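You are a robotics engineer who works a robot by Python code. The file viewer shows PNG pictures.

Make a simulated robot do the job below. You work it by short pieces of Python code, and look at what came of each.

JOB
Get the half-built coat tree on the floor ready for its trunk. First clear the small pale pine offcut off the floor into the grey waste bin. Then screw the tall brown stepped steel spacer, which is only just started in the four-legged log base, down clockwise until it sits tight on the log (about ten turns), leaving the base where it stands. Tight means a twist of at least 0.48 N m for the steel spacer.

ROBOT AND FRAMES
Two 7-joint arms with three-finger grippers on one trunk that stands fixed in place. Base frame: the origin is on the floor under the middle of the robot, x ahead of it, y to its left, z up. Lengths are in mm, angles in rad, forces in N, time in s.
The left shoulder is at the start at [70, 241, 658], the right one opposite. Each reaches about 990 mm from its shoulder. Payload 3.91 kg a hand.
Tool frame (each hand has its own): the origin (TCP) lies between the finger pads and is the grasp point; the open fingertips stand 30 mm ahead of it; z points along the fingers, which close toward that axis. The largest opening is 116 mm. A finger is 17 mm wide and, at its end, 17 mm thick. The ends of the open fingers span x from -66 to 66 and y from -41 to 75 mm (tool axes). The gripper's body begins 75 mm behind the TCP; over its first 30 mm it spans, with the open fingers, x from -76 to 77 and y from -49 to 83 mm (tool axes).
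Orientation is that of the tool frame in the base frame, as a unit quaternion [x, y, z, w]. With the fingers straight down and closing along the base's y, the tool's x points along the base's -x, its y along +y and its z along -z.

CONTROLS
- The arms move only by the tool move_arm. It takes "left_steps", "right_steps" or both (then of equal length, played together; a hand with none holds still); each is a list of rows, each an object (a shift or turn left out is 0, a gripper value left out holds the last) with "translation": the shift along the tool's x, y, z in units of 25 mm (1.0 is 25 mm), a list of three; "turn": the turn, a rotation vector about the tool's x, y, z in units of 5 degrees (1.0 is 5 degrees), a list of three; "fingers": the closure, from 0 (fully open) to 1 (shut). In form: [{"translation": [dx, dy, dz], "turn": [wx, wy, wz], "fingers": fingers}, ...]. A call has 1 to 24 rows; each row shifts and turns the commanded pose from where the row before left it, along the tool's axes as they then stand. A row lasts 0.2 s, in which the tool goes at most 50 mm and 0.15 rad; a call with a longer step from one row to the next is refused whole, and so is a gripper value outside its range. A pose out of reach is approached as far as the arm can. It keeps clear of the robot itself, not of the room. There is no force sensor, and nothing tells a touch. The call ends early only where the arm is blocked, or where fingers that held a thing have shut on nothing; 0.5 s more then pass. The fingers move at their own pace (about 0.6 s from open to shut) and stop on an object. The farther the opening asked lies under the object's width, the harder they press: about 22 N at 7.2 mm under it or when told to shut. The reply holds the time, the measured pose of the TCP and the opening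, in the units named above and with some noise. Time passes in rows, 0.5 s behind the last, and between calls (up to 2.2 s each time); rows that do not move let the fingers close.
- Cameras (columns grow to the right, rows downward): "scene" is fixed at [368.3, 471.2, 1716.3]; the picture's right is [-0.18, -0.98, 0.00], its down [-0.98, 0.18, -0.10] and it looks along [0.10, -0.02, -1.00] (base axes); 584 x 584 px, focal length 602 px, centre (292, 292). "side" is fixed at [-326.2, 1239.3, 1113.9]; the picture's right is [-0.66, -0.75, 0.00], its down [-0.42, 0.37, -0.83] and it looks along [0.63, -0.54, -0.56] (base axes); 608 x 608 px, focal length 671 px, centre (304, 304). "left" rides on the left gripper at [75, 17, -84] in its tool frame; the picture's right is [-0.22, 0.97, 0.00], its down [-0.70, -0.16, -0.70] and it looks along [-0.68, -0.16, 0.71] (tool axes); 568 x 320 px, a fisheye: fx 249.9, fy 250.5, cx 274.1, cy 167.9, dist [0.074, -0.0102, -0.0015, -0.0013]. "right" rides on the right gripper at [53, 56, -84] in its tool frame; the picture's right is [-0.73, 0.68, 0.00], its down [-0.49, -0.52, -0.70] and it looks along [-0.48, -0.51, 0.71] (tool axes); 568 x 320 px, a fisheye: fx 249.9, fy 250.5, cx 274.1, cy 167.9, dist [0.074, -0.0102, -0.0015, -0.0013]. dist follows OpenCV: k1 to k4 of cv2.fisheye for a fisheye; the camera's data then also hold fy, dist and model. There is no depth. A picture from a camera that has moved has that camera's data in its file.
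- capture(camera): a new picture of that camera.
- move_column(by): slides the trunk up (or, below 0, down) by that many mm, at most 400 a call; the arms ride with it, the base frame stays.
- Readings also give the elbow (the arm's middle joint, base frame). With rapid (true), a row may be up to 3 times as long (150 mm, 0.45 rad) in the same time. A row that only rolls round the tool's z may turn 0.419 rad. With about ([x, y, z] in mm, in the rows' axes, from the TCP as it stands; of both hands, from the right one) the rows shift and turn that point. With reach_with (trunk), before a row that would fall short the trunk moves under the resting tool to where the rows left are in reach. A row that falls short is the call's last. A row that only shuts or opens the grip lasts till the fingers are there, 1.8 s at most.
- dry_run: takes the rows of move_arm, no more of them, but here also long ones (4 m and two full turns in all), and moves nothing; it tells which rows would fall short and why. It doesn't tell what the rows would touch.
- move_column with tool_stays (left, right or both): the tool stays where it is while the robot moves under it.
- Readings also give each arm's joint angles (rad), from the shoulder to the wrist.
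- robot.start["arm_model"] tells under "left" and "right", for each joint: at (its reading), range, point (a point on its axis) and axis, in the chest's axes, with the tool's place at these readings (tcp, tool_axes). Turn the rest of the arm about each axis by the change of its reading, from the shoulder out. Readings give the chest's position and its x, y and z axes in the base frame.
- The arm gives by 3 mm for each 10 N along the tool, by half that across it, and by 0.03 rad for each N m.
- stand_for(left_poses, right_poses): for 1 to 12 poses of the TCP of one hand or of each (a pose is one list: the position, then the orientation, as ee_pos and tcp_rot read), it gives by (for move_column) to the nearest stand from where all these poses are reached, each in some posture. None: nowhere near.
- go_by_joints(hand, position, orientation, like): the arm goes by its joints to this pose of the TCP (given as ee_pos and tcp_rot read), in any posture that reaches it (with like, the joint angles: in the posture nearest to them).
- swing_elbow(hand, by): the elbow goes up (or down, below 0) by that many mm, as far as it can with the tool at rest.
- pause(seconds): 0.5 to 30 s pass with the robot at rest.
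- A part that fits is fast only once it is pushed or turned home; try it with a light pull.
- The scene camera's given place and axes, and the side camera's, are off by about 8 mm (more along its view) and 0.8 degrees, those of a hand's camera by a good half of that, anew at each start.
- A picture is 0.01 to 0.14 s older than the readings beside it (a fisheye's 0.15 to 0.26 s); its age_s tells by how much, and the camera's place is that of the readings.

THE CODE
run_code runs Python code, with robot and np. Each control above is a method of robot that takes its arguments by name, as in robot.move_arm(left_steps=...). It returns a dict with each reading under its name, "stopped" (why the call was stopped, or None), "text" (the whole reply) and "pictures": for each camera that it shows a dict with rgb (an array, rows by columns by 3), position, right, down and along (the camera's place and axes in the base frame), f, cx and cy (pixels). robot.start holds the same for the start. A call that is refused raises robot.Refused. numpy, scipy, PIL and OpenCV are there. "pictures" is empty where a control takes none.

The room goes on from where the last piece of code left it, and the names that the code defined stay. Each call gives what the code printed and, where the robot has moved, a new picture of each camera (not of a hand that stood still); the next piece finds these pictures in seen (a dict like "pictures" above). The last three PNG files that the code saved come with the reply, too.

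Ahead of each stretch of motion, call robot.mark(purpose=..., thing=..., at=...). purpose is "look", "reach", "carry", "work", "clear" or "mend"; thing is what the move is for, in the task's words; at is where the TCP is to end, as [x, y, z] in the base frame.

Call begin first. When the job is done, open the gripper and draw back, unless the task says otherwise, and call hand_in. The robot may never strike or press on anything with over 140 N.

Request:
begin()

```text
The code runs in /workdir/runs/start0.
time: 0.0
left_ee_pos: [470.7, 501.3, 608.2]
left_tcp_rot: [0.0, 1.0, -0.001, 0.0]
left_opening: 115.8
left_joint angles: [2.965, 0.199, -0.52, 1.859, 0.239, -1.21, -0.168]
left_elbow: [162.4, 328.5, 1007.7]
right_ee_pos: [581.5, 19.5, 630.1]
right_tcp_rot: [0.001, 1.0, -0.001, -0.001]
right_opening: 116.4
right_joint angles: [2.215, 0.271, 1.216, 1.478, 1.634, 1.808, -2.637]
right_elbow: [368.9, -311.4, 868.0]
trunk travel left (down, up): [-195.0, 645.0]
chest position: [3.3, 0.8, 657.1]
chest axes: [[1.0, -0.0004, -0.0036], [0.0004, 1.0, -0.0012], [0.0036, 0.0012, 1.0]]
at 0 s; pictures: scene, right, left, side
```

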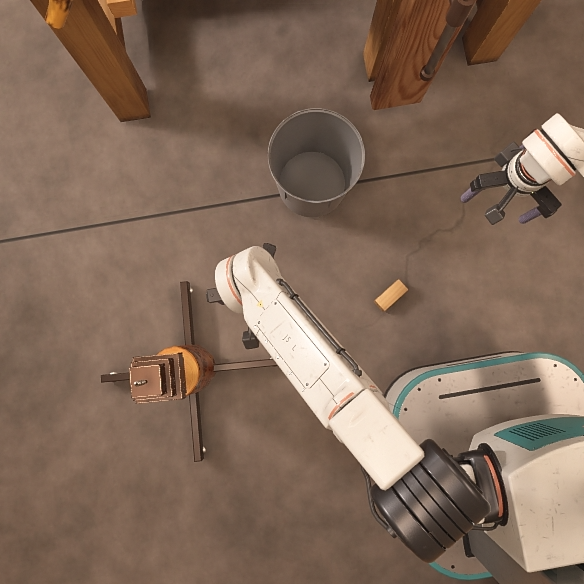

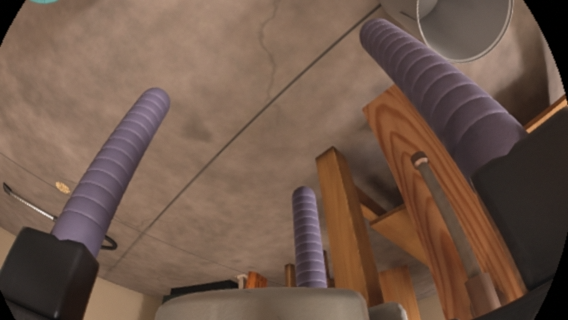

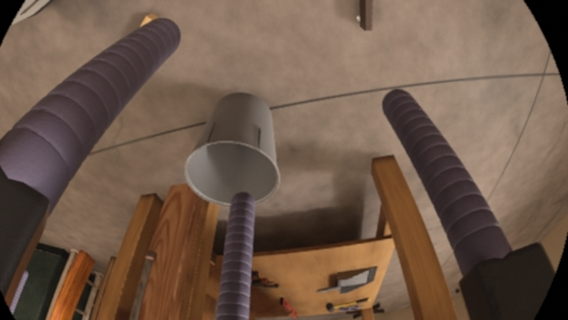

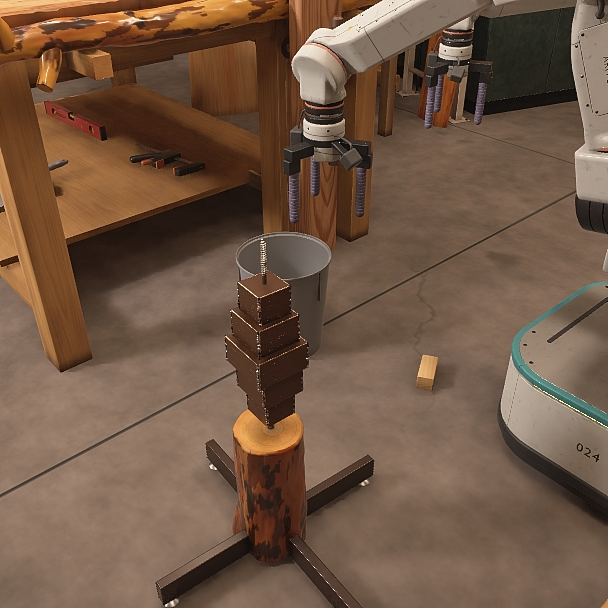

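```python
import numpy as np, cv2, json
from PIL import Image
S=robot.start
for k,v in S.items():
    if k not in('pictures',): print(k, v)
for c,p in S['pictures'].items():
    print(c,{k:(v if k!='rgb' else v.shape) for k,v in p.items()})
def crop(p,x0,y0,x1,y1,s,name):
    im=p['rgb'] if isinstance(p,dict) else p
    c=cv2.resize(np.ascontiguousarray(im[y0:y1,x0:x1]),None,fx=s,fy=s,interpolation=cv2.INTER_CUBIC)
    Image.fromarray(c).save(name)
P=S['pictures']
crop(P['side'],190,220,350,480,5,'a.png')
crop(P['scene'],90,270,290,470,5,'b.png')
crop(P['scene'],240,90,440,330,4,'c.png')
```

```text
stopped None
text time: 0.0
left_ee_pos: [470.7, 501.3, 608.2]
left_tcp_rot: [0.0, 1.0, -0.001, 0.0]
left_opening: 115.8
left_joint angles: [2.965, 0.199, -0.52, 1.859, 0.239, -1.21, -0.168]
left_elbow: [162.4, 328.5, 1007.7]
right_ee_pos: [581.5, 19.5, 630.1]
right_tcp_rot: [0.001, 1.0, -0.001, -0.001]
right_opening: 116.4
right_joint angles: [2.215, 0.271, 1.216, 1.478, 1.634, 1.808, -2.637]
right_elbow: [368.9, -311.4, 868.0]
trunk travel left (down, up): [-195.0, 645.0]
chest position: [3.3, 0.8, 657.1]
chest axes: [[1.0, -0.0004, -0.0036], [0.0004, 1.0, -0.0012], [0.0036, 0.0012, 1.0]]
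time 0.0
left_ee_pos [470.7, 501.3, 608.2]
left_tcp_rot [0.0, 1.0, -0.001, 0.0]
left_opening 115.8
left_joint angles [2.965, 0.199, -0.52, 1.859, 0.239, -1.21, -0.168]
left_elbow [162.4, 328.5, 1007.7]
right_ee_pos [581.5, 19.5, 630.1]
right_tcp_rot [0.001, 1.0, -0.001, -0.001]
right_opening 116.4
right_joint angles [2.215, 0.271, 1.216, 1.478, 1.634, 1.808, -2.637]
right_elbow [368.9, -311.4, 868.0]
trunk travel left (down, up) [-195.0, 645.0]
chest position [3.3, 0.8, 657.1]
chest axes [[1.0, -0.0004, -0.0036], [0.0004, 1.0, -0.0012], [0.0036, 0.0012, 1.0]]
arm_model {'left': {'at': [2.96566, 0.19862, -0.52063, 1.85947, 0.23911, -1.20951, -0.1679], 'range': [[-1.15192, 2.96706], [-0.40143, 2.56563], [-2.56563, 2.56563], [0.03491, 2.51327], [-2.86234, 2.86234], [-2.86234, 2.86234], [-3.00197, 3.00197]], 'point': [[67.6, 164.3, 0.8], [67.6, 240.2, 0.9], [86.3, 262.0, 108.2], [157.0, 328.7, 350.5], [264.3, 390.7, 314.8], [464.5, 499.9, 179.6], [464.9, 500.0, 124.6]], 'axis': [[0.0, -1.0, -0.0012], [-0.9852, -0.0002, 0.1714], [-0.168, -0.1962, -0.9661], [-0.5194, 0.8505, -0.0824], [-0.7553, -0.4119, 0.5097], [0.1411, -0.8545, 0.4999], [-0.0065, -0.0014, 1.0]], 'slides': [False, False, False, False, False, False, False], 'tcp': [466.0, 500.2, -45.4], 'tool_axes': [[-1.0, 0.0003, -0.0065], [0.0003, 1.0, 0.0014], [0.0065, 0.0014, -1.0]]}, 'right': {'at': [2.21535, 0.27, 1.21615, 1.47777, 1.63363, 1.80746, -2.63649], 'range': [[-1.15192, 2.96706], [-0.40143, 2.56563], [-2.56563, 2.56563], [0.03491, 2.51327], [-2.86234, 2.86234], [-2.86234, 2.86234], [-3.00197, 3.00197]], 'point': [[67.6, -165.9, 0.4], [67.6, -241.8, 0.3], [152.9, -271.5, 64.9], [365.3, -311.3, 211.5], [448.6, -213.5, 222.0], [575.5, 18.5, 203.4], [575.9, 18.6, 148.4]], 'axis': [[0.0, -1.0, -0.0012], [0.6037, 0.001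, -0.7972], [0.7683, -0.2674, 0.5815], [-0.4923, 0.3337, 0.8039], [0.4786, 0.8752, -0.0701], [-0.4157, 0.7586, -0.5018], [0.0063, 0.0013, -1.0]], 'slides': [False, False, False, False, False, False, False], 'tcp': [577.0, 18.8, -21.6], 'tool_axes': [[-1.0, 0.0003, -0.0063], [0.0003, 1.0, 0.0013], [0.0063, 0.0013, -1.0]]}}
scene {'position': array([ 368.3,  471.2, 1716.3]), 'right': array([-0.1775, -0.9841,  0.    ]), 'down': array([-0.9793,  0.1766, -0.099 ]), 'along': array([ 0.0974, -0.0176, -0.9951]), 'f': 601.6, 'cx': 292.0, 'cy': 292.0, 'age_s': 0.105, 'rgb': (584, 584, 3)}
right {'position': array([527.8,  75.9, 715.4]), 'right': array([ 0.7325,  0.6807, -0.0018]), 'down': array([ 0.4868, -0.522 ,  0.7004]), 'along': array([ 0.4758, -0.5139, -0.7137]), 'f': 249.9, 'cx': 274.1, 'cy': 167.9, 'fy': 250.5, 'dist': array([ 0.074 , -0.0102, -0.0015, -0.0013]), 'model': 'fisheye', 'age_s': 0.198, 'rgb': (320, 568, 3)}
left {'position': array([396.3, 519. , 691.3]), 'right': array([2.246e-01, 9.745e-01, 3.000e-04]), 'down': array([ 0.6963, -0.1608,  0.6995]), 'along': array([ 0.6816, -0.157 , -0.7146]), 'f': 249.9, 'cx': 274.1, 'cy': 167.9, 'fy': 250.5, 'dist': array([ 0.074 , -0.0102, -0.0015, -0.0013]), 'model': 'fisheye', 'age_s': 0.195, 'rgb': (320, 568, 3)}
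side {'position': array([-326.2, 1239.3, 1113.9]), 'right': array([-0.6562, -0.7546,  0.    ]), 'down': array([-0.4223,  0.3672, -0.8287]), 'along': array([ 0.6253, -0.5438, -0.5596]), 'f': 671.0, 'cx': 304.0, 'cy': 304.0, 'age_s': 0.106, 'rgb': (608, 608, 3)}
at 0 s; pictures: a.png, b.png, c.png
```

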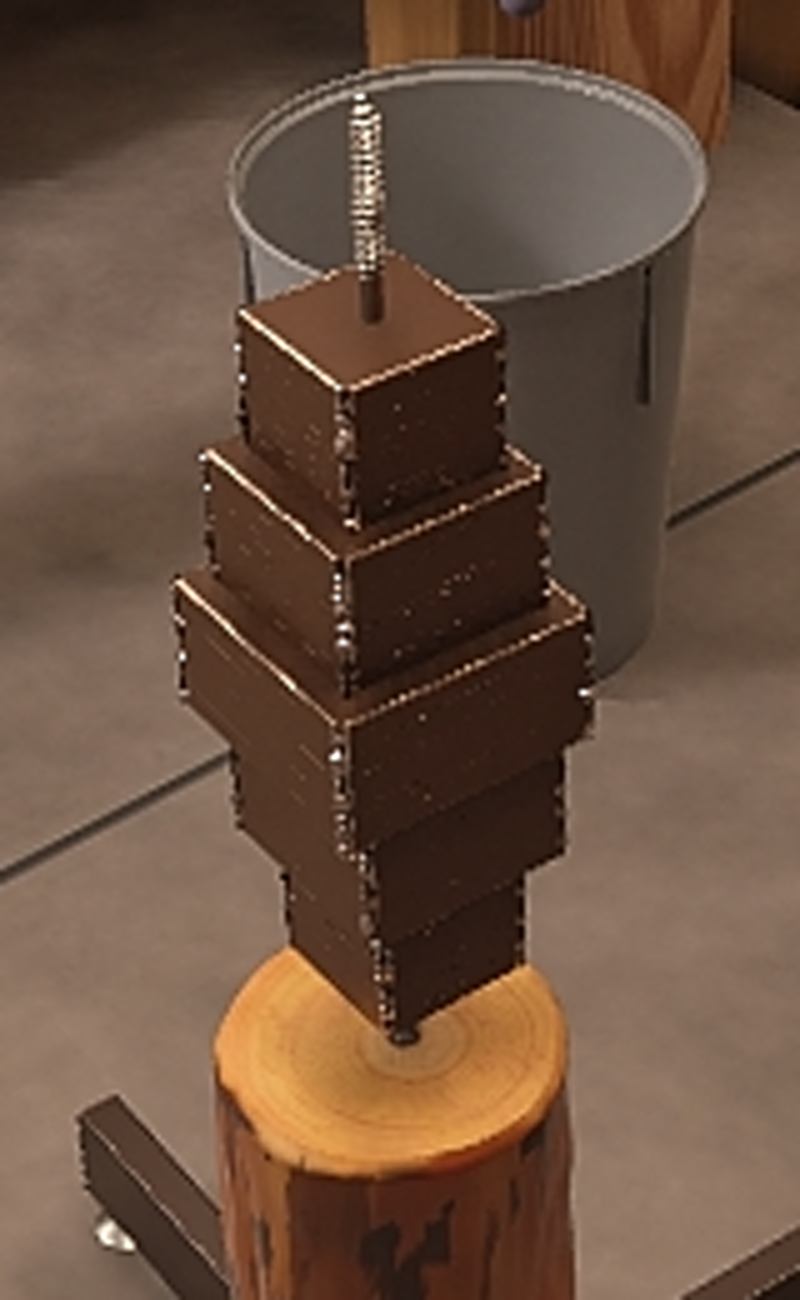

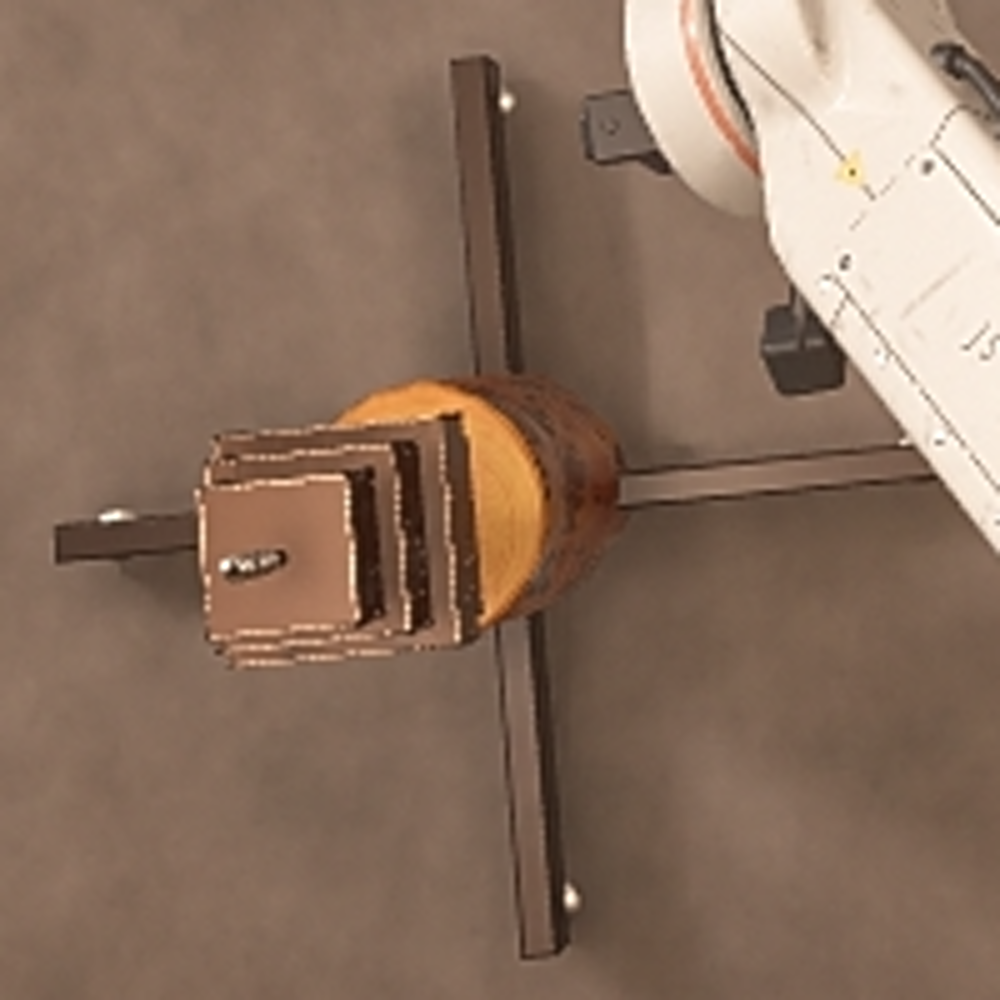

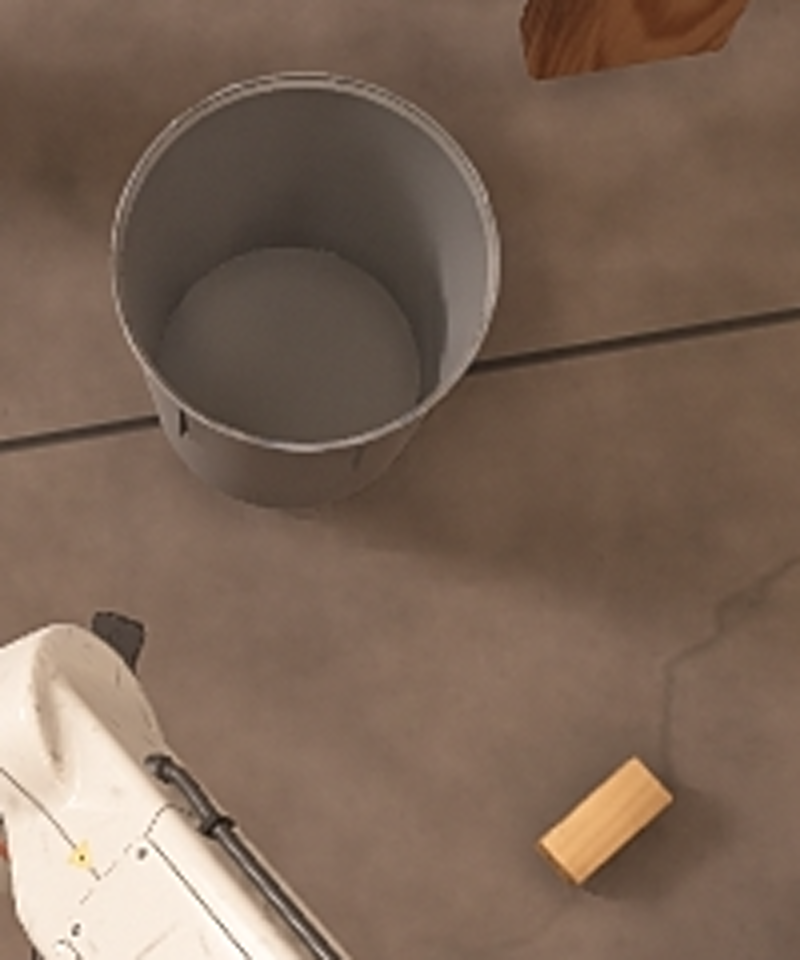

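```python
from scipy.spatial.transform import Rotation as Rot
from scipy.optimize import least_squares
np.set_printoptions(precision=1,suppress=True,linewidth=160)
def ray(p,u,v):
    if p.get('model')=='fisheye':
        K=np.array([[p['f'],0,p['cx']],[0,p['fy'],p['cy']],[0,0,1.]])
        x=(u-p['cx'])/p['f'];y=(v-p['cy'])/p['fy'];td=np.hypot(x,y);k=p['dist'];t=td
        for i in range(30):
            t=t-(t*(1+k[0]*t**2+k[1]*t**4+k[2]*t**6+k[3]*t**8)-td)/(1+3*k[0]*t**2+5*k[1]*t**4+7*k[2]*t**6+9*k[3]*t**8)
        d=np.array([np.sin(t)*x/max(td,1e-9),np.sin(t)*y/max(td,1e-9),np.cos(t)])
    else:
        d=np.array([(u-p['cx'])/p['f'],(v-p['cy'])/p['f'],1])
    d=d[0]*np.array(p['right'])+d[1]*np.array(p['down'])+d[2]*np.array(p['along'])
    return np.array(p['position'],float),d/np.linalg.norm(d)
def proj(p,X):
    X=np.atleast_2d(np.array(X,float))-p['position']
    c=np.stack([X@p['right'],X@p['down'],X@p['along']],1)
    if p.get('model')=='fisheye':
        r=np.hypot(c[:,0],c[:,1]);t=np.arctan2(r,c[:,2]);k=p['dist']
        td=t*(1+k[0]*t**2+k[1]*t**4+k[2]*t**6+k[3]*t**8)
        return np.stack([p['cx']+p['f']*td*c[:,0]/r,p['cy']+p['fy']*td*c[:,1]/r],1)
    return np.stack([p['cx']+p['f']*c[:,0]/c[:,2],p['cy']+p['f']*c[:,1]/c[:,2]],1)
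def tri(rs):
    A=np.zeros((3,3));b=np.zeros(3)
    for o,d in rs:
        M=np.eye(3)-np.outer(d,d);A+=M;b+=M@o
    X=np.linalg.solve(A,b)
    return X,[round(float(np.linalg.norm(np.cross(X-o,d))),1) for o,d in rs]
def onz(p,u,v,z):
    o,d=ray(p,u,v);return o+d*(z-o[2])/d[2]
sc,sd=P['scene'],P['side']
def A_(x,y):return (190+(x+.5)/5-.5,220+(y+.5)/5-.5)
def B_(x,y):return (90+(x+.5)/5-.5,270+(y+.5)/5-.5)
pairs={'tip':((362,92),(226,567)),'screwbase':((371,318),(278,557)),
't1 near(-x+y)':((345,390),(209,640)),'t1 left(+x+y)':((240,315),(198,489)),'t1 right(-x-y)':((498,328),(359,624)),'t1 far':((394,254),(347,475)),
't2 near':((343,562),(220,652)),'t2 left':((204,452),(207,461)),'t2 right':((542,470),(410,630)),
't3 near':((341,726),(230,666)),'t3 left':((176,580),(215,438)),'t3 right':((587,610),(461,642))}
for k,(a,b) in pairs.items():
    print(k,*tri([ray(sd,*A_(*a)),ray(sc,*B_(*b))]))
crop(P['side'],390,330,470,410,10,'a.png')
crop(P['scene'],355,260,435,340,10,'b.png')
crop(P['side'],140,400,400,608,4,'c.png')
```

```text
tip [355.9 740.4 660.7] [11.8, 11.8]
screwbase [355.6 740.8 585.1] [11.9, 11.9]
t1 near(-x+y) [330.  770.5 585.3] [12.0, 12.0]
t1 left(+x+y) [386.  766.6 582.7] [11.9, 11.9]
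t1 right(-x-y) [326.1 715.7 584.9] [11.3, 11.3]
t1 far [381.2 711.4 583.8] [11.5, 11.5]
t2 near [322.6 780.6 533.2] [12.9, 12.9]
t2 left [397.3 775.4 531.2] [11.8, 11.8]
t2 right [318.  707.2 534.4] [12.3, 12.3]
t3 near [314.4 790.8 482.2] [13.4, 13.4]
t3 left [407.2 783.7 480.8] [12.4, 12.4]
t3 right [307.5 698.4 482.7] [12.5, 12.5]
at 0 s; pictures: a.png, b.png, c.png
```

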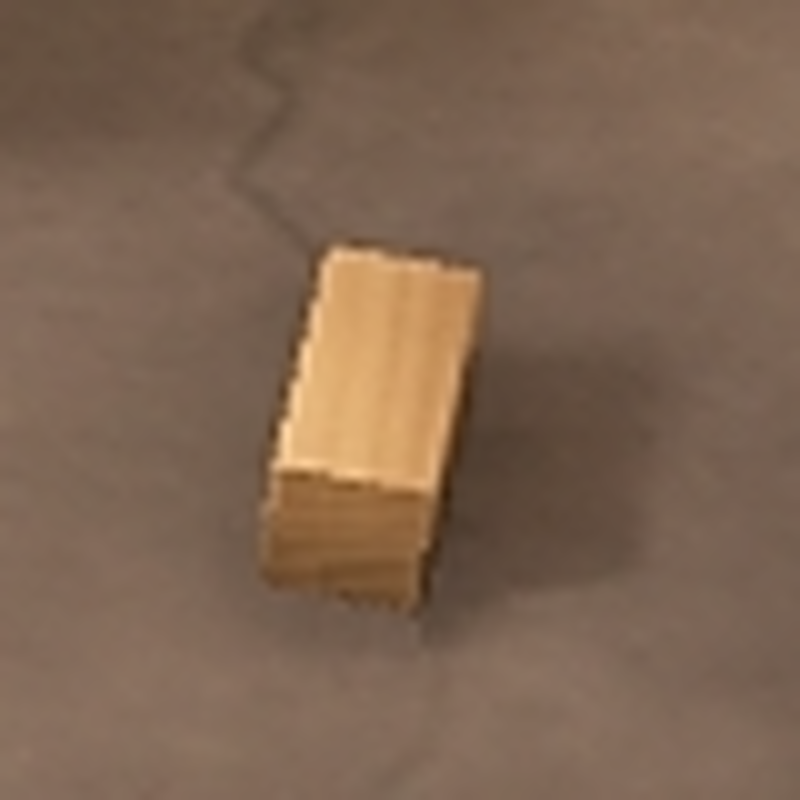

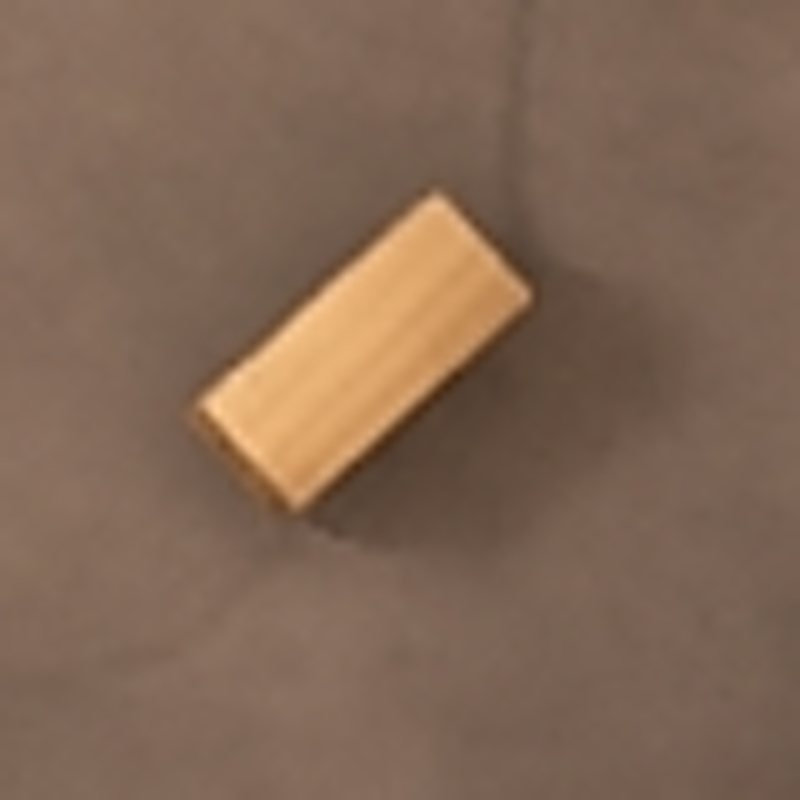

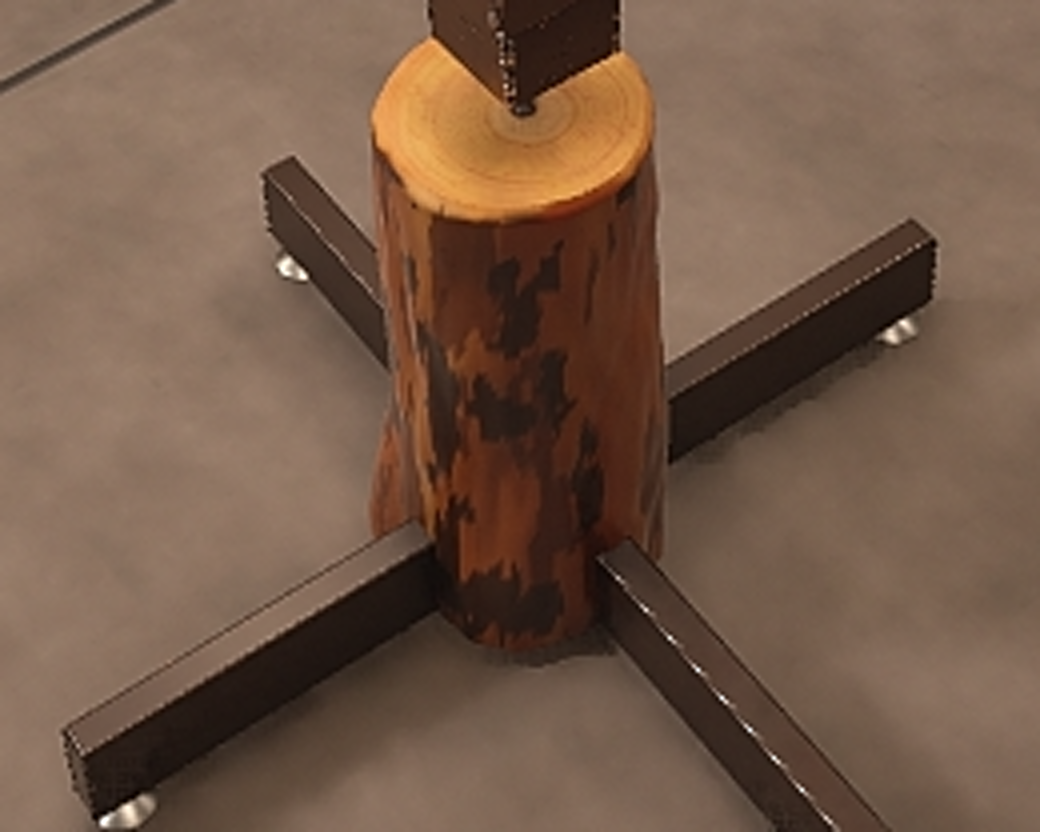

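```python
def pose(r,h): return np.array(r[h+'_ee_pos'],float),Rot.from_quat(r[h+'_tcp_rot'])
tips=np.array([[0,66.5,21.5],[57.6,-33.25,21.5],[-57.6,-33.25,21.5]])
for h in('left','right'):
    p,R=pose(S,h);W=p+R.apply(tips);print(h,W)
    for c in P: print(c,proj(P[c],W).tolist())
crop(P['side'],275,130,385,240,8,'a.png')
crop(P['side'],405,40,515,150,8,'b.png')
crop(P['scene'],450,130,570,250,8,'c.png')
```

```text
left [[470.7 567.8 586.6]
 [413.1 468.  586.8]
 [528.3 468.  586.8]]
scene [[231.8663221042576, 307.2011716618794], [289.4357063878351, 327.9265656161499], [278.66673055044424, 268.01914093522083]]
right [[509.07490286548125, -133.1621485007012], [446.63777031725635, -163.24067547910394], [553.8531817203739, -140.85644810141375]]
left [[399.23631985531904, 110.65323472307803], [166.35281957977148, 42.79923462261438], [245.32582208771097, 206.6752973902772]]
side [[294.6296409248502, 219.37330978469484], [359.2499885398466, 213.56581261918546], [315.4426294660069, 192.64133176608408]]
right [[581.6  86.  608.5]
 [523.8 -13.7 608.8]
 [639.  -13.9 608.6]]
scene [[473.689152805458, 202.96361605638032], [532.2447230064055, 223.4606889337934], [519.1280604495164, 164.46153896704152]]
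right [[380.4114210263888, 44.073343564862924], [151.8800692112943, 110.47416965184195], [303.06286037481374, 204.9509231543003]]
left [[22.12500095616653, 261.32635386444827], [-24.000233853624025, 238.99961975201126], [23.9518019862264, 274.0578544695487]]
side [[428.70365357854524, 127.80496509094581], [477.9639633022307, 124.3289429167242], [437.6644993508524, 111.8377151389565]]
at 0 s; pictures: a.png, b.png, c.png
```

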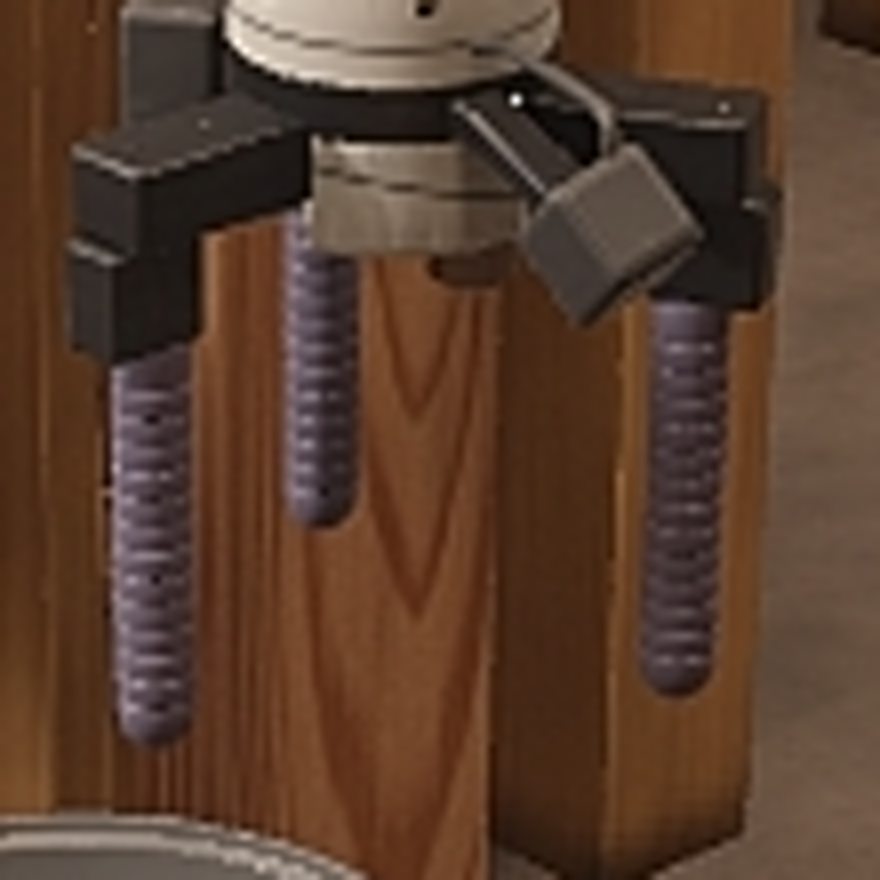

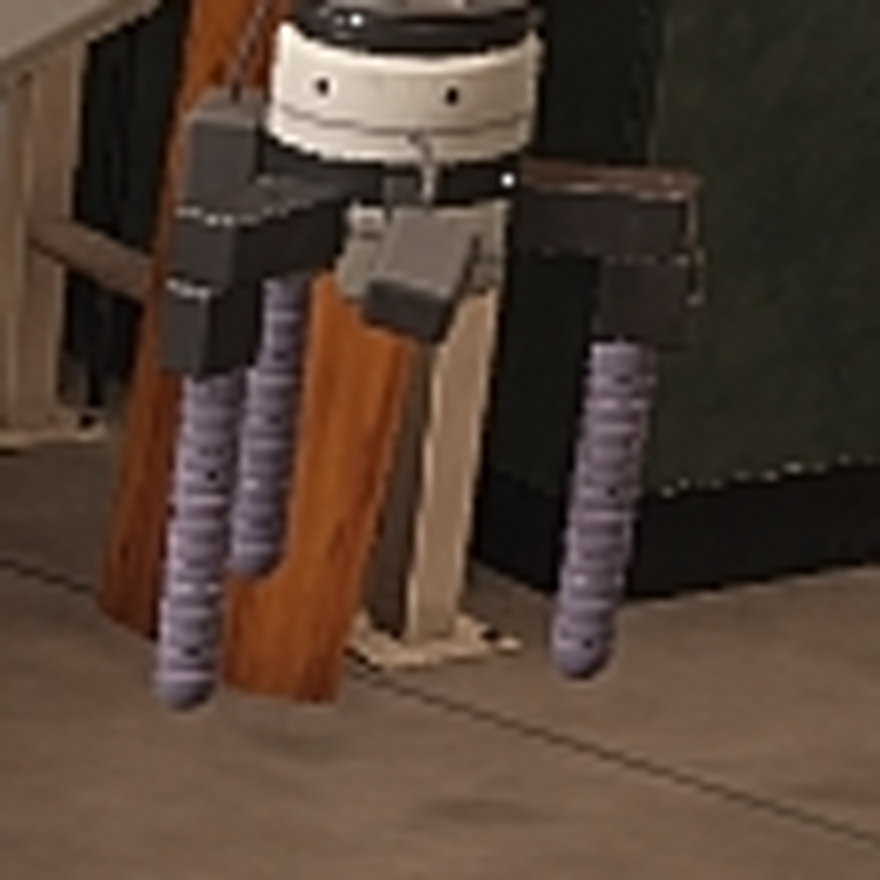

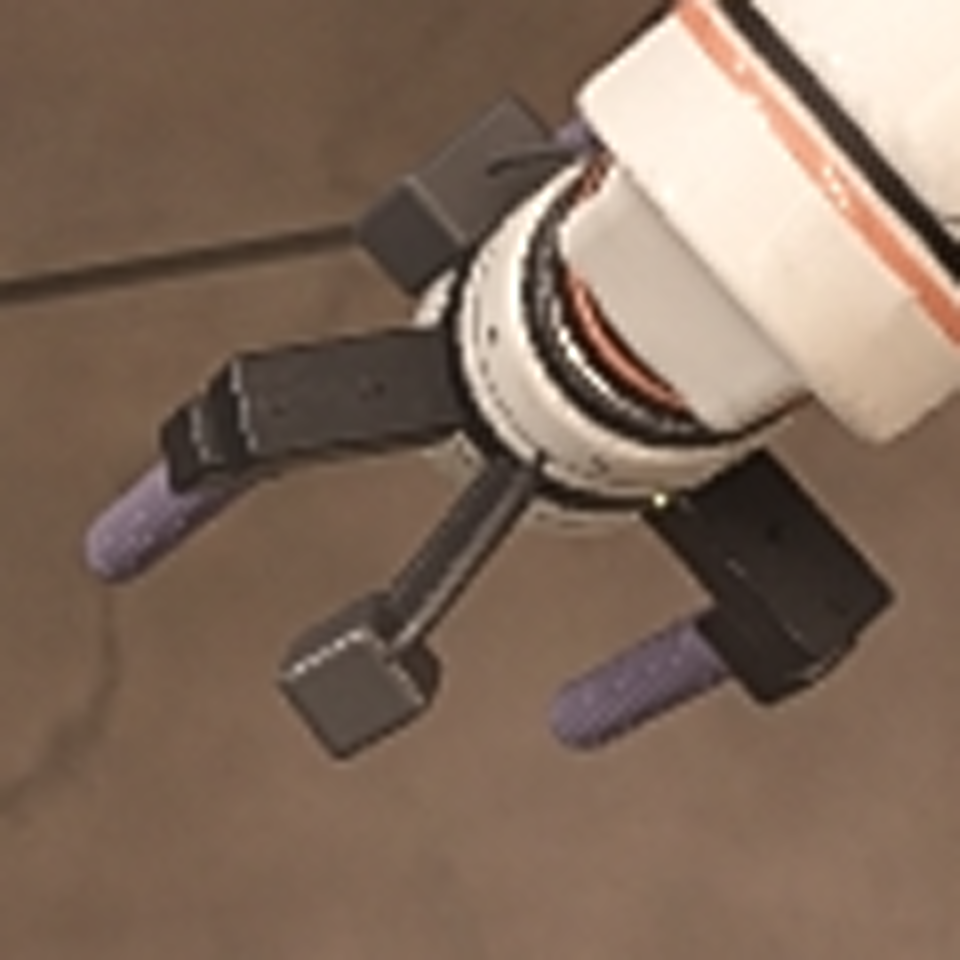

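```python
crop(P['left'],100,0,420,240,4,'a.png')
crop(P['right'],230,0,550,240,4,'b.png')
crop(P['side'],0,170,400,420,3,'c.png')
```

```text
at 0 s; pictures: a.png, b.png, c.png
```

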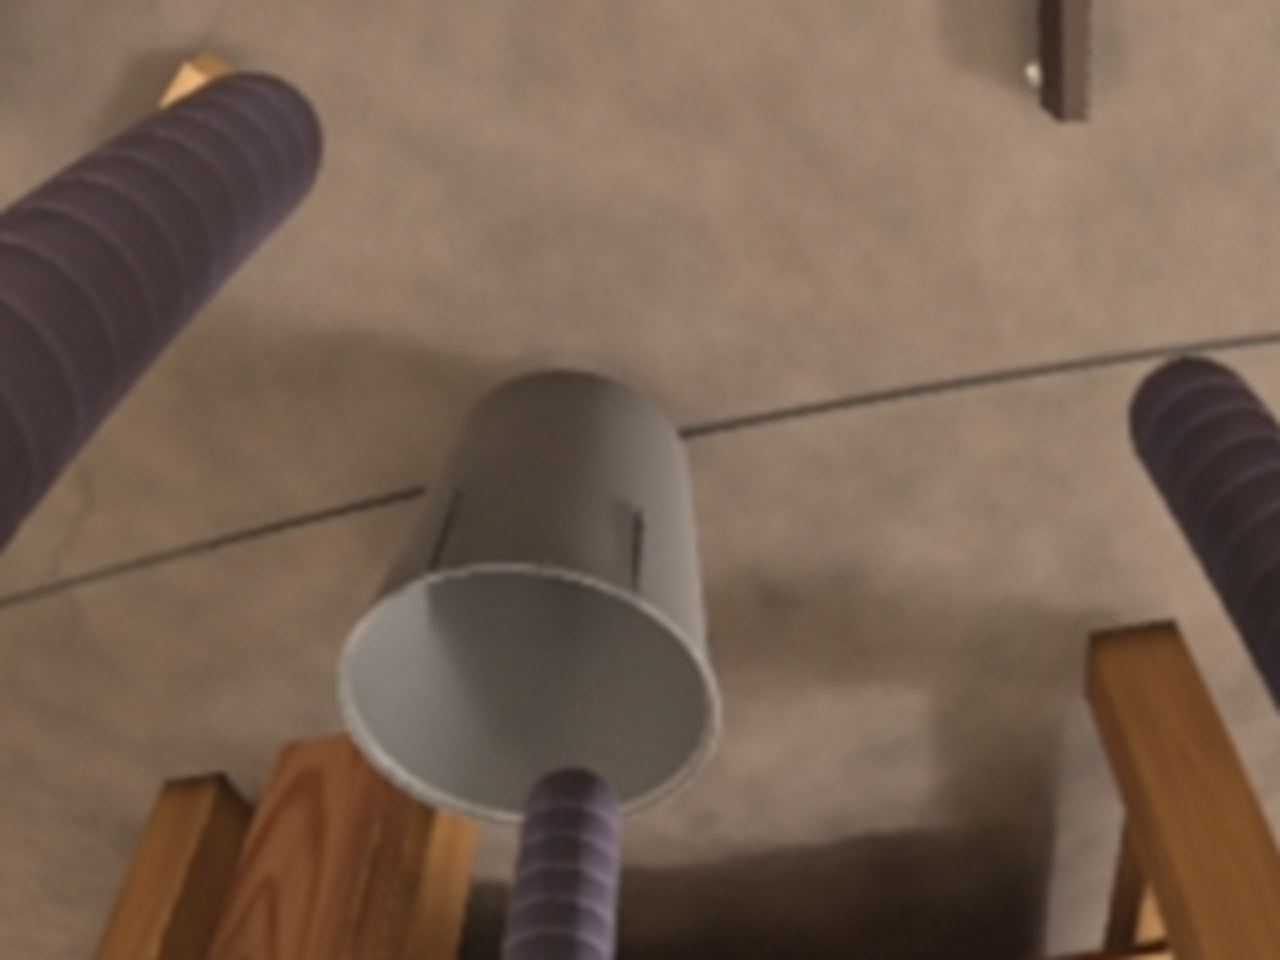

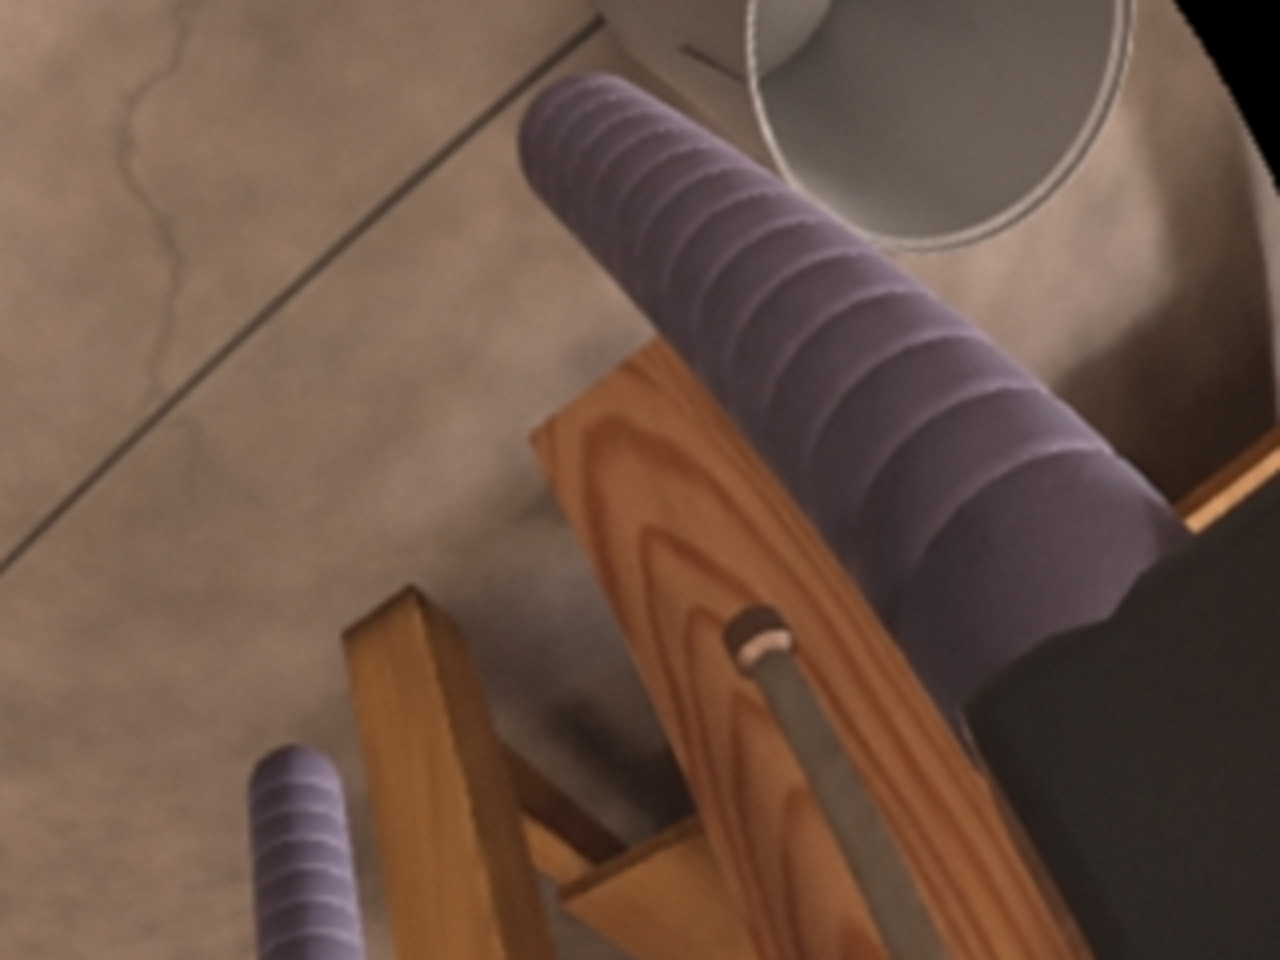

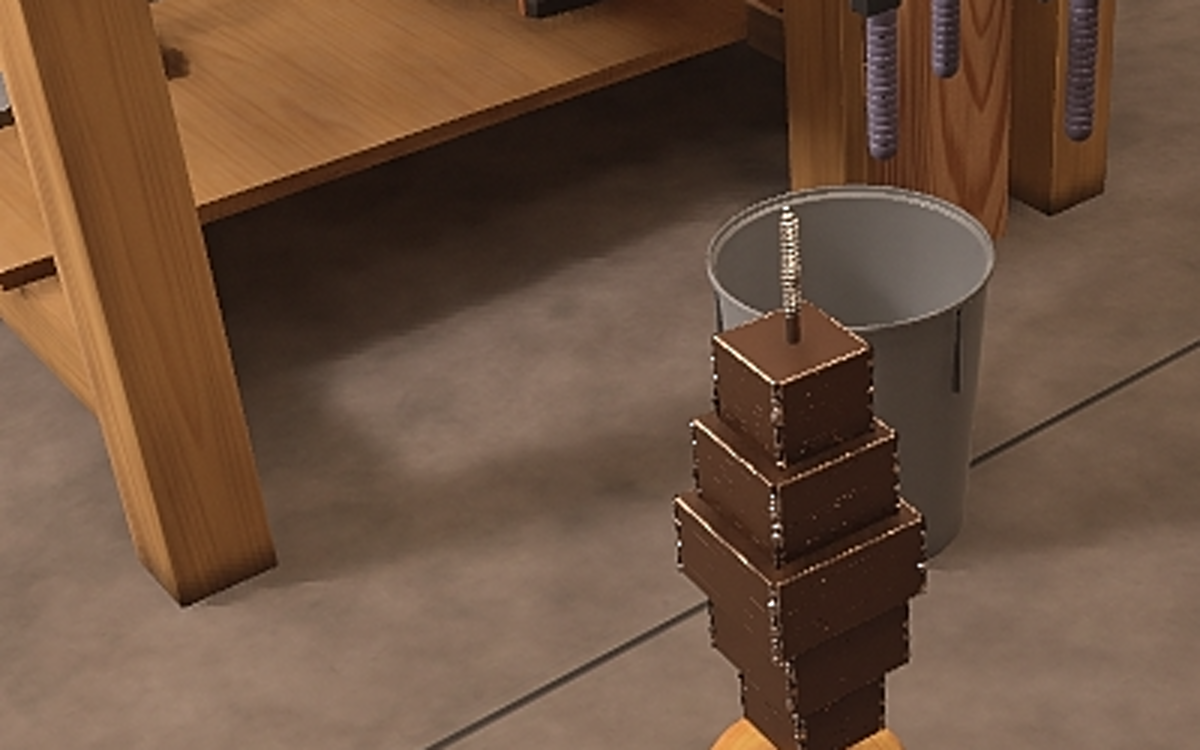

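```python
crop(P['scene'],90,70,190,150,8,'a.png')
crop(P['scene'],350,20,520,130,6,'b.png')
crop(P['right'],110,70,200,160,8,'c.png')
```

```text
at 0 s; pictures: a.png, b.png, c.png
```

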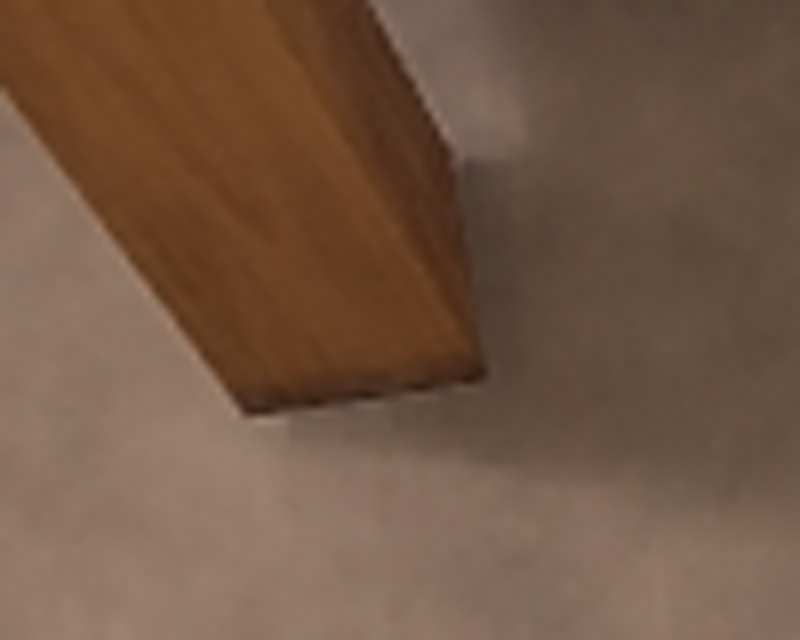

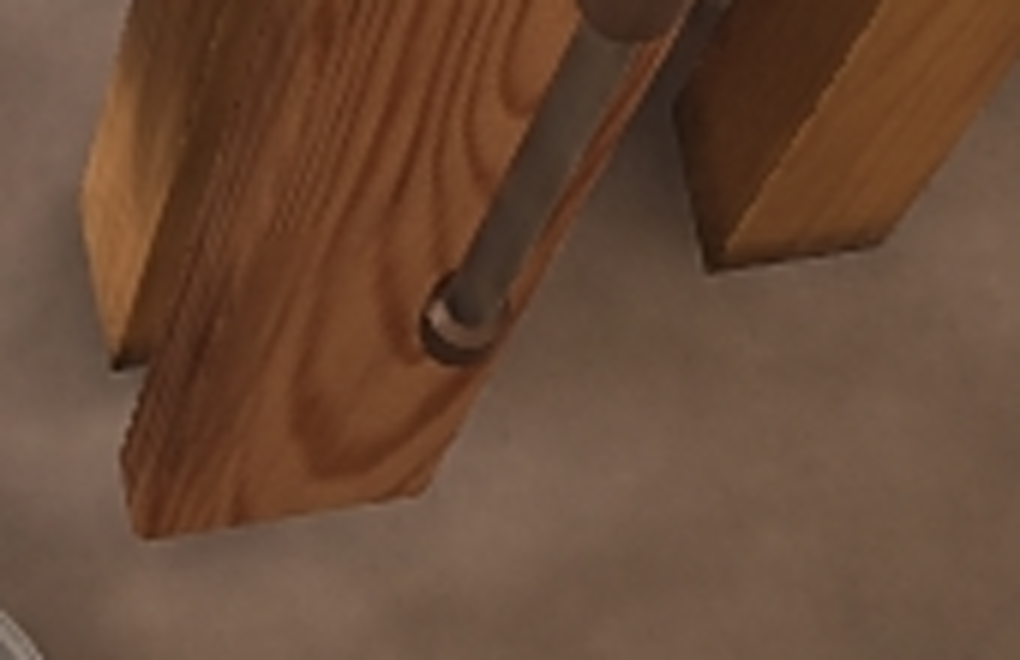

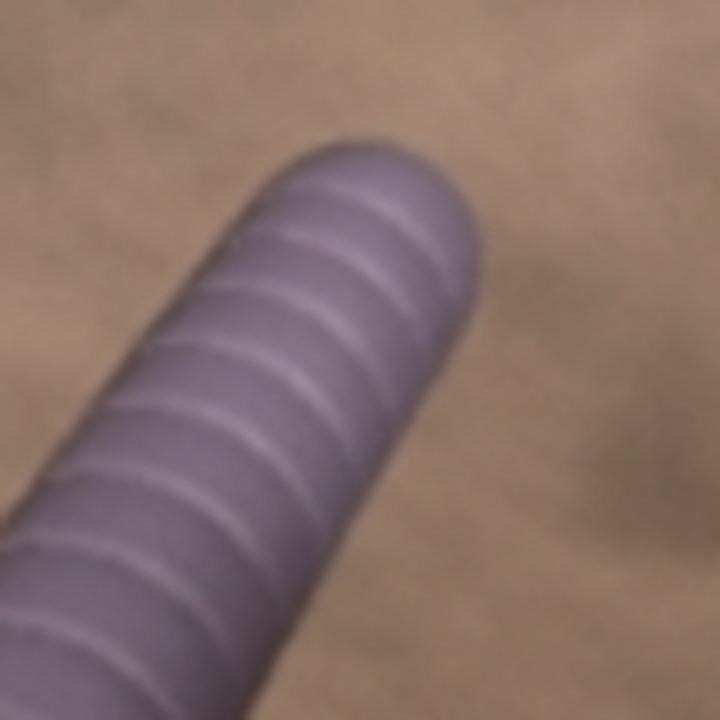

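```python
def C(x0,y0,s): return lambda x,y:(x0+x/s,y0+y/s)
views={c+'0':(c,P[c]) for c in P}
obs=[] # (view,point,uv,sigma)
known={}; floor=set()
for h in('left','right'):
    p,R=pose(S,h);W=p+R.apply(tips)
    for i in range(3): known[h+'0_%d'%i]=W[i]
def add(v,f,d,s=0.6):
    for k,xy in d.items(): obs.append((v,k,np.array(f(*xy)),s))
add('side0',C(275,130,8),{'left0_0':(156,712),'left0_1':(676,663),'left0_2':(321,494)})
add('side0',C(405,40,8),{'right0_0':(185,682),'right0_1':(581,650),'right0_2':(255,551)})
add('scene0',C(450,130,8),{'right0_0':(119,548),'right0_1':(585,714)})
add('left0',C(100,0,4),{'left0_0':(1190,418),'left0_1':(252,142),'left0_2':(573,815),'benchA':(1174,620),'benchB':(1088,634),'leg2A':(220,772),'leg2B':(165,783),'plankB':(283,744),'offNR':(187,61),'foot1L':(1087,120),'foot1R':(1059,121)},1.0)
add('right0',C(230,0,4),{'right0_0':(590,144),'right0_2':(296,791),'leg2A':(414,585),'leg2B':(343,637),'plankB':(530,436)},1.0)
add('right0',C(110,70,8),{'right0_1':(362,262)},1.0)
add('scene0',C(90,70,8),{'benchA':(246,416),'benchB':(487,376)})
add('scene0',C(350,20,6),{'leg2A':(709,274),'leg2B':(885,243),'plankB':(423,494)})
add('side0',C(0,170,3),{'benchA':(182,606),'benchB':(277,565),'leg2A':(1050,215),'leg2B':(1104,192)})
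add('side0',C(390,330,10),{'offFL':(330,246),'offFR':(486,268),'offNL':(274,466),'offNR':(436,492)})
add('scene0',C(355,260,10),{'offFL':(438,187),'offFR':(536,294),'offNL':(199,406),'offNR':(297,512)})
add('side0',C(140,400,4),{'foot1L':(262,173),'foot1R':(293,156),'foot4a':(63,731),'foot4b':(84,759)})
add('scene0',C(90,270,5),{'foot1L':(449,60),'foot1R':(487,56),'foot4a':(55,524),'foot4b':(57,563)})
for k,(a,b) in pairs.items():
    add('side0',C(190,220,5),{k:a},0.8);add('scene0',C(90,270,5),{k:b},0.8)
floor={'benchA','benchB','leg2A','leg2B'}
cams=['scene','side','left','right']
def corr(p,x):
    q=dict(p);M=np.stack([p['right'],p['down'],p['along']],1)
    q['position']=np.array(p['position'])+M@x[:3]
    M2=M@Rot.from_rotvec(x[3:6]).as_matrix()
    q['right'],q['down'],q['along']=M2.T
    return q
def BA(verbose=True):
    global CX,PT
    names=sorted({o[1] for o in obs if o[1] not in known})
    X0=[tri([ray(views[o[0]][1],*o[2]) for o in obs if o[1]==n])[0] for n in names]
    x0=np.concatenate([np.zeros(24)]+X0)
    def res(x,det=False):
        r=[];pt=dict(zip(names,x[24:].reshape(-1,3)));pt.update(known)
        cv={v:corr(p,x[6*cams.index(c):6*cams.index(c)+6]) for v,(c,p) in views.items()}
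        for v,n,uv,s in obs:
            e=(proj(cv[v],pt[n])[0]-uv);r+=list(e/s)
            if det and np.linalg.norm(e)>1.0: print('res',v,n,e)
        for i,c in enumerate(cams):
            k=1 if i<2 else .55
            r+=list(x[6*i:6*i+3]/(k*np.array([5,5,8])))+list(x[6*i+3:6*i+6]/(k*0.009))
        for n in floor: r.append(pt[n][2]/1.0)
        return np.array(r)
    s=least_squares(res,x0,x_scale='jac',loss='soft_l1',f_scale=2.)
    CX={c:s.x[6*i:6*i+6] for i,c in enumerate(cams)}
    PT=dict(zip(names,s.x[24:].reshape(-1,3)))
    if verbose:
        res(s.x,True)
        for c in cams: print(c,CX[c][:3],np.round(np.degrees(CX[c][3:]),2).tolist())
        for n in names: print(n,PT[n])
BA()
```

```text
scene [ 8.1  2.1 -3.4] [-0.52, 0.42, -0.52]
side [-2.8 -3.1  6.2] [-0.17, 0.1, 0.4]
left [1.8 2.8 1.5] [0.01, -0.22, 0.01]
right [-0.3  5.1 -2.2] [0.07, -0.06, 0.14]
benchA [1094.9  834.1    0.3]
benchB [1094.6  745.8   -0. ]
foot1L [589.3 725.8  60.5]
foot1R [588.2 705.9  60.5]
foot4a [374.  977.4  58.3]
foot4b [353.4 978.5  62.6]
leg2A [1094. -208.   -0.]
leg2B [1095.2 -297.2   -0.3]
offFL [497.6 120.7  36.7]
offFR [463.4  99.8  38.9]
offNL [448.4 199.   38.6]
offNR [414.8 178.   39.6]
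plankB [971.4 -18.6  94.9]
screwbase [344.8 734.5 585. ]
t1 far [370.6 705.1 583.3]
t1 left(+x+y) [374.6 760.5 583. ]
t1 near(-x+y) [319.  764.2 585.6]
t1 right(-x-y) [315.9 709.4 584.5]
t2 left [385.6 769.2 532. ]
t2 near [311.4 774.1 534.1]
t2 right [307.7 700.6 534.1]
t3 left [395.  777.3 482.2]
t3 near [302.9 784.1 483.6]
t3 right [297.3 691.6 482.6]
tip [345.2 734.4 660. ]
at 0 s; pictures: none, as the robot has not moved
```

```python
def cam(c,p=None): return corr(P[c] if p is None else p,CX[c])
rim={'scene':[C(240,90,4)(*q) for q in [(305,72),(500,258),(305,450),(112,262),(165,128),(440,122)]],
'side':[C(190,220,5)(*q) for q in [(228,190),(460,58),(709,175),(500,302),(640,262)]],
'left':[C(100,0,4)(*q) for q in [(338,680),(505,563),(720,710),(470,818)]]}
def f(x):
    r=[]
    t=np.linspace(0,2*np.pi,2000);Wc=np.stack([x[0]+x[3]*np.cos(t),x[1]+x[3]*np.sin(t),x[2]+0*t],1)
    for c,l in rim.items():
        for uv in l:
            X=onz(cam(c),*uv,x[2]);r.append(np.hypot(*(X[:2]-x[:2]))-x[3])
    return r
s=least_squares(f,[800,350,300,110]);print('bin',s.x,s.fun);BIN=s.x
def zon(p,uv,xy):
    o,d=ray(p,*uv);t=((np.array(xy)-o[:2])@d[:2])/(d[:2]@d[:2]);return o+t*d
print('hole',zon(cam('side'),C(190,220,5)(404,1036),(345,734.7)))
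# overlay
def overlay(p,box,s,curves,name):
    x0,y0,x1,y1=box
    c=cv2.resize(np.ascontiguousarray(p['rgb'][y0:y1,x0:x1]),None,fx=s,fy=s,interpolation=cv2.INTER_CUBIC)
    for W,col in curves:
        uv=(proj(p,W)-[x0,y0])*s
        cv2.polylines(c,[np.round(uv).astype(np.int32)],False,col,1,cv2.LINE_AA)
    Image.fromarray(c).save(name)
def circ(c,r):
    t=np.linspace(0,2*np.pi,60);return np.array(c)+r*np.stack([np.cos(t),np.sin(t),0*t],1)
def sq(c,w,a):
    t=np.radians(a+45+90*np.arange(5));return np.array(c)+w/2**.5*np.stack([np.cos(t),np.sin(t),0*t],1)
AX=np.array([345,734.7])
cur=[]
for i,w in enumerate([55.5,74,93,74,55.5]):
    cur+= [(sq([*AX,584-50.8*i],w,-3.8),(0,255,0)),(sq([*AX,584-50.8*(i+1)],w,-3.8),(0,255,255))]
cur.append((circ([*AX,302],60),(255,0,0)))
overlay(cam('side'),(190,220,350,480),5,cur,'a.png')
p,R=pose(S,'left')
overlay(cam('side'),(275,110,385,240),8,[(circ(p+[0,0,75],28),(0,255,0)),(circ(p+[0,66.5,75],8.5),(255,0,0)),(circ(p+[-57.6,-33.2,75],8.5),(255,0,0))],'b.png')
```

```text
bin [817.  312.2 267.9 120.8] [-0.9 -0.7 -1.  -0.7  0.3  0.7 -0.7  2.3  0.5  1.8  0.  -0.8 -0.1  0.4 -1.1]
hole [344.6 734.2 294. ]
at 0 s; pictures: a.png, b.png
```

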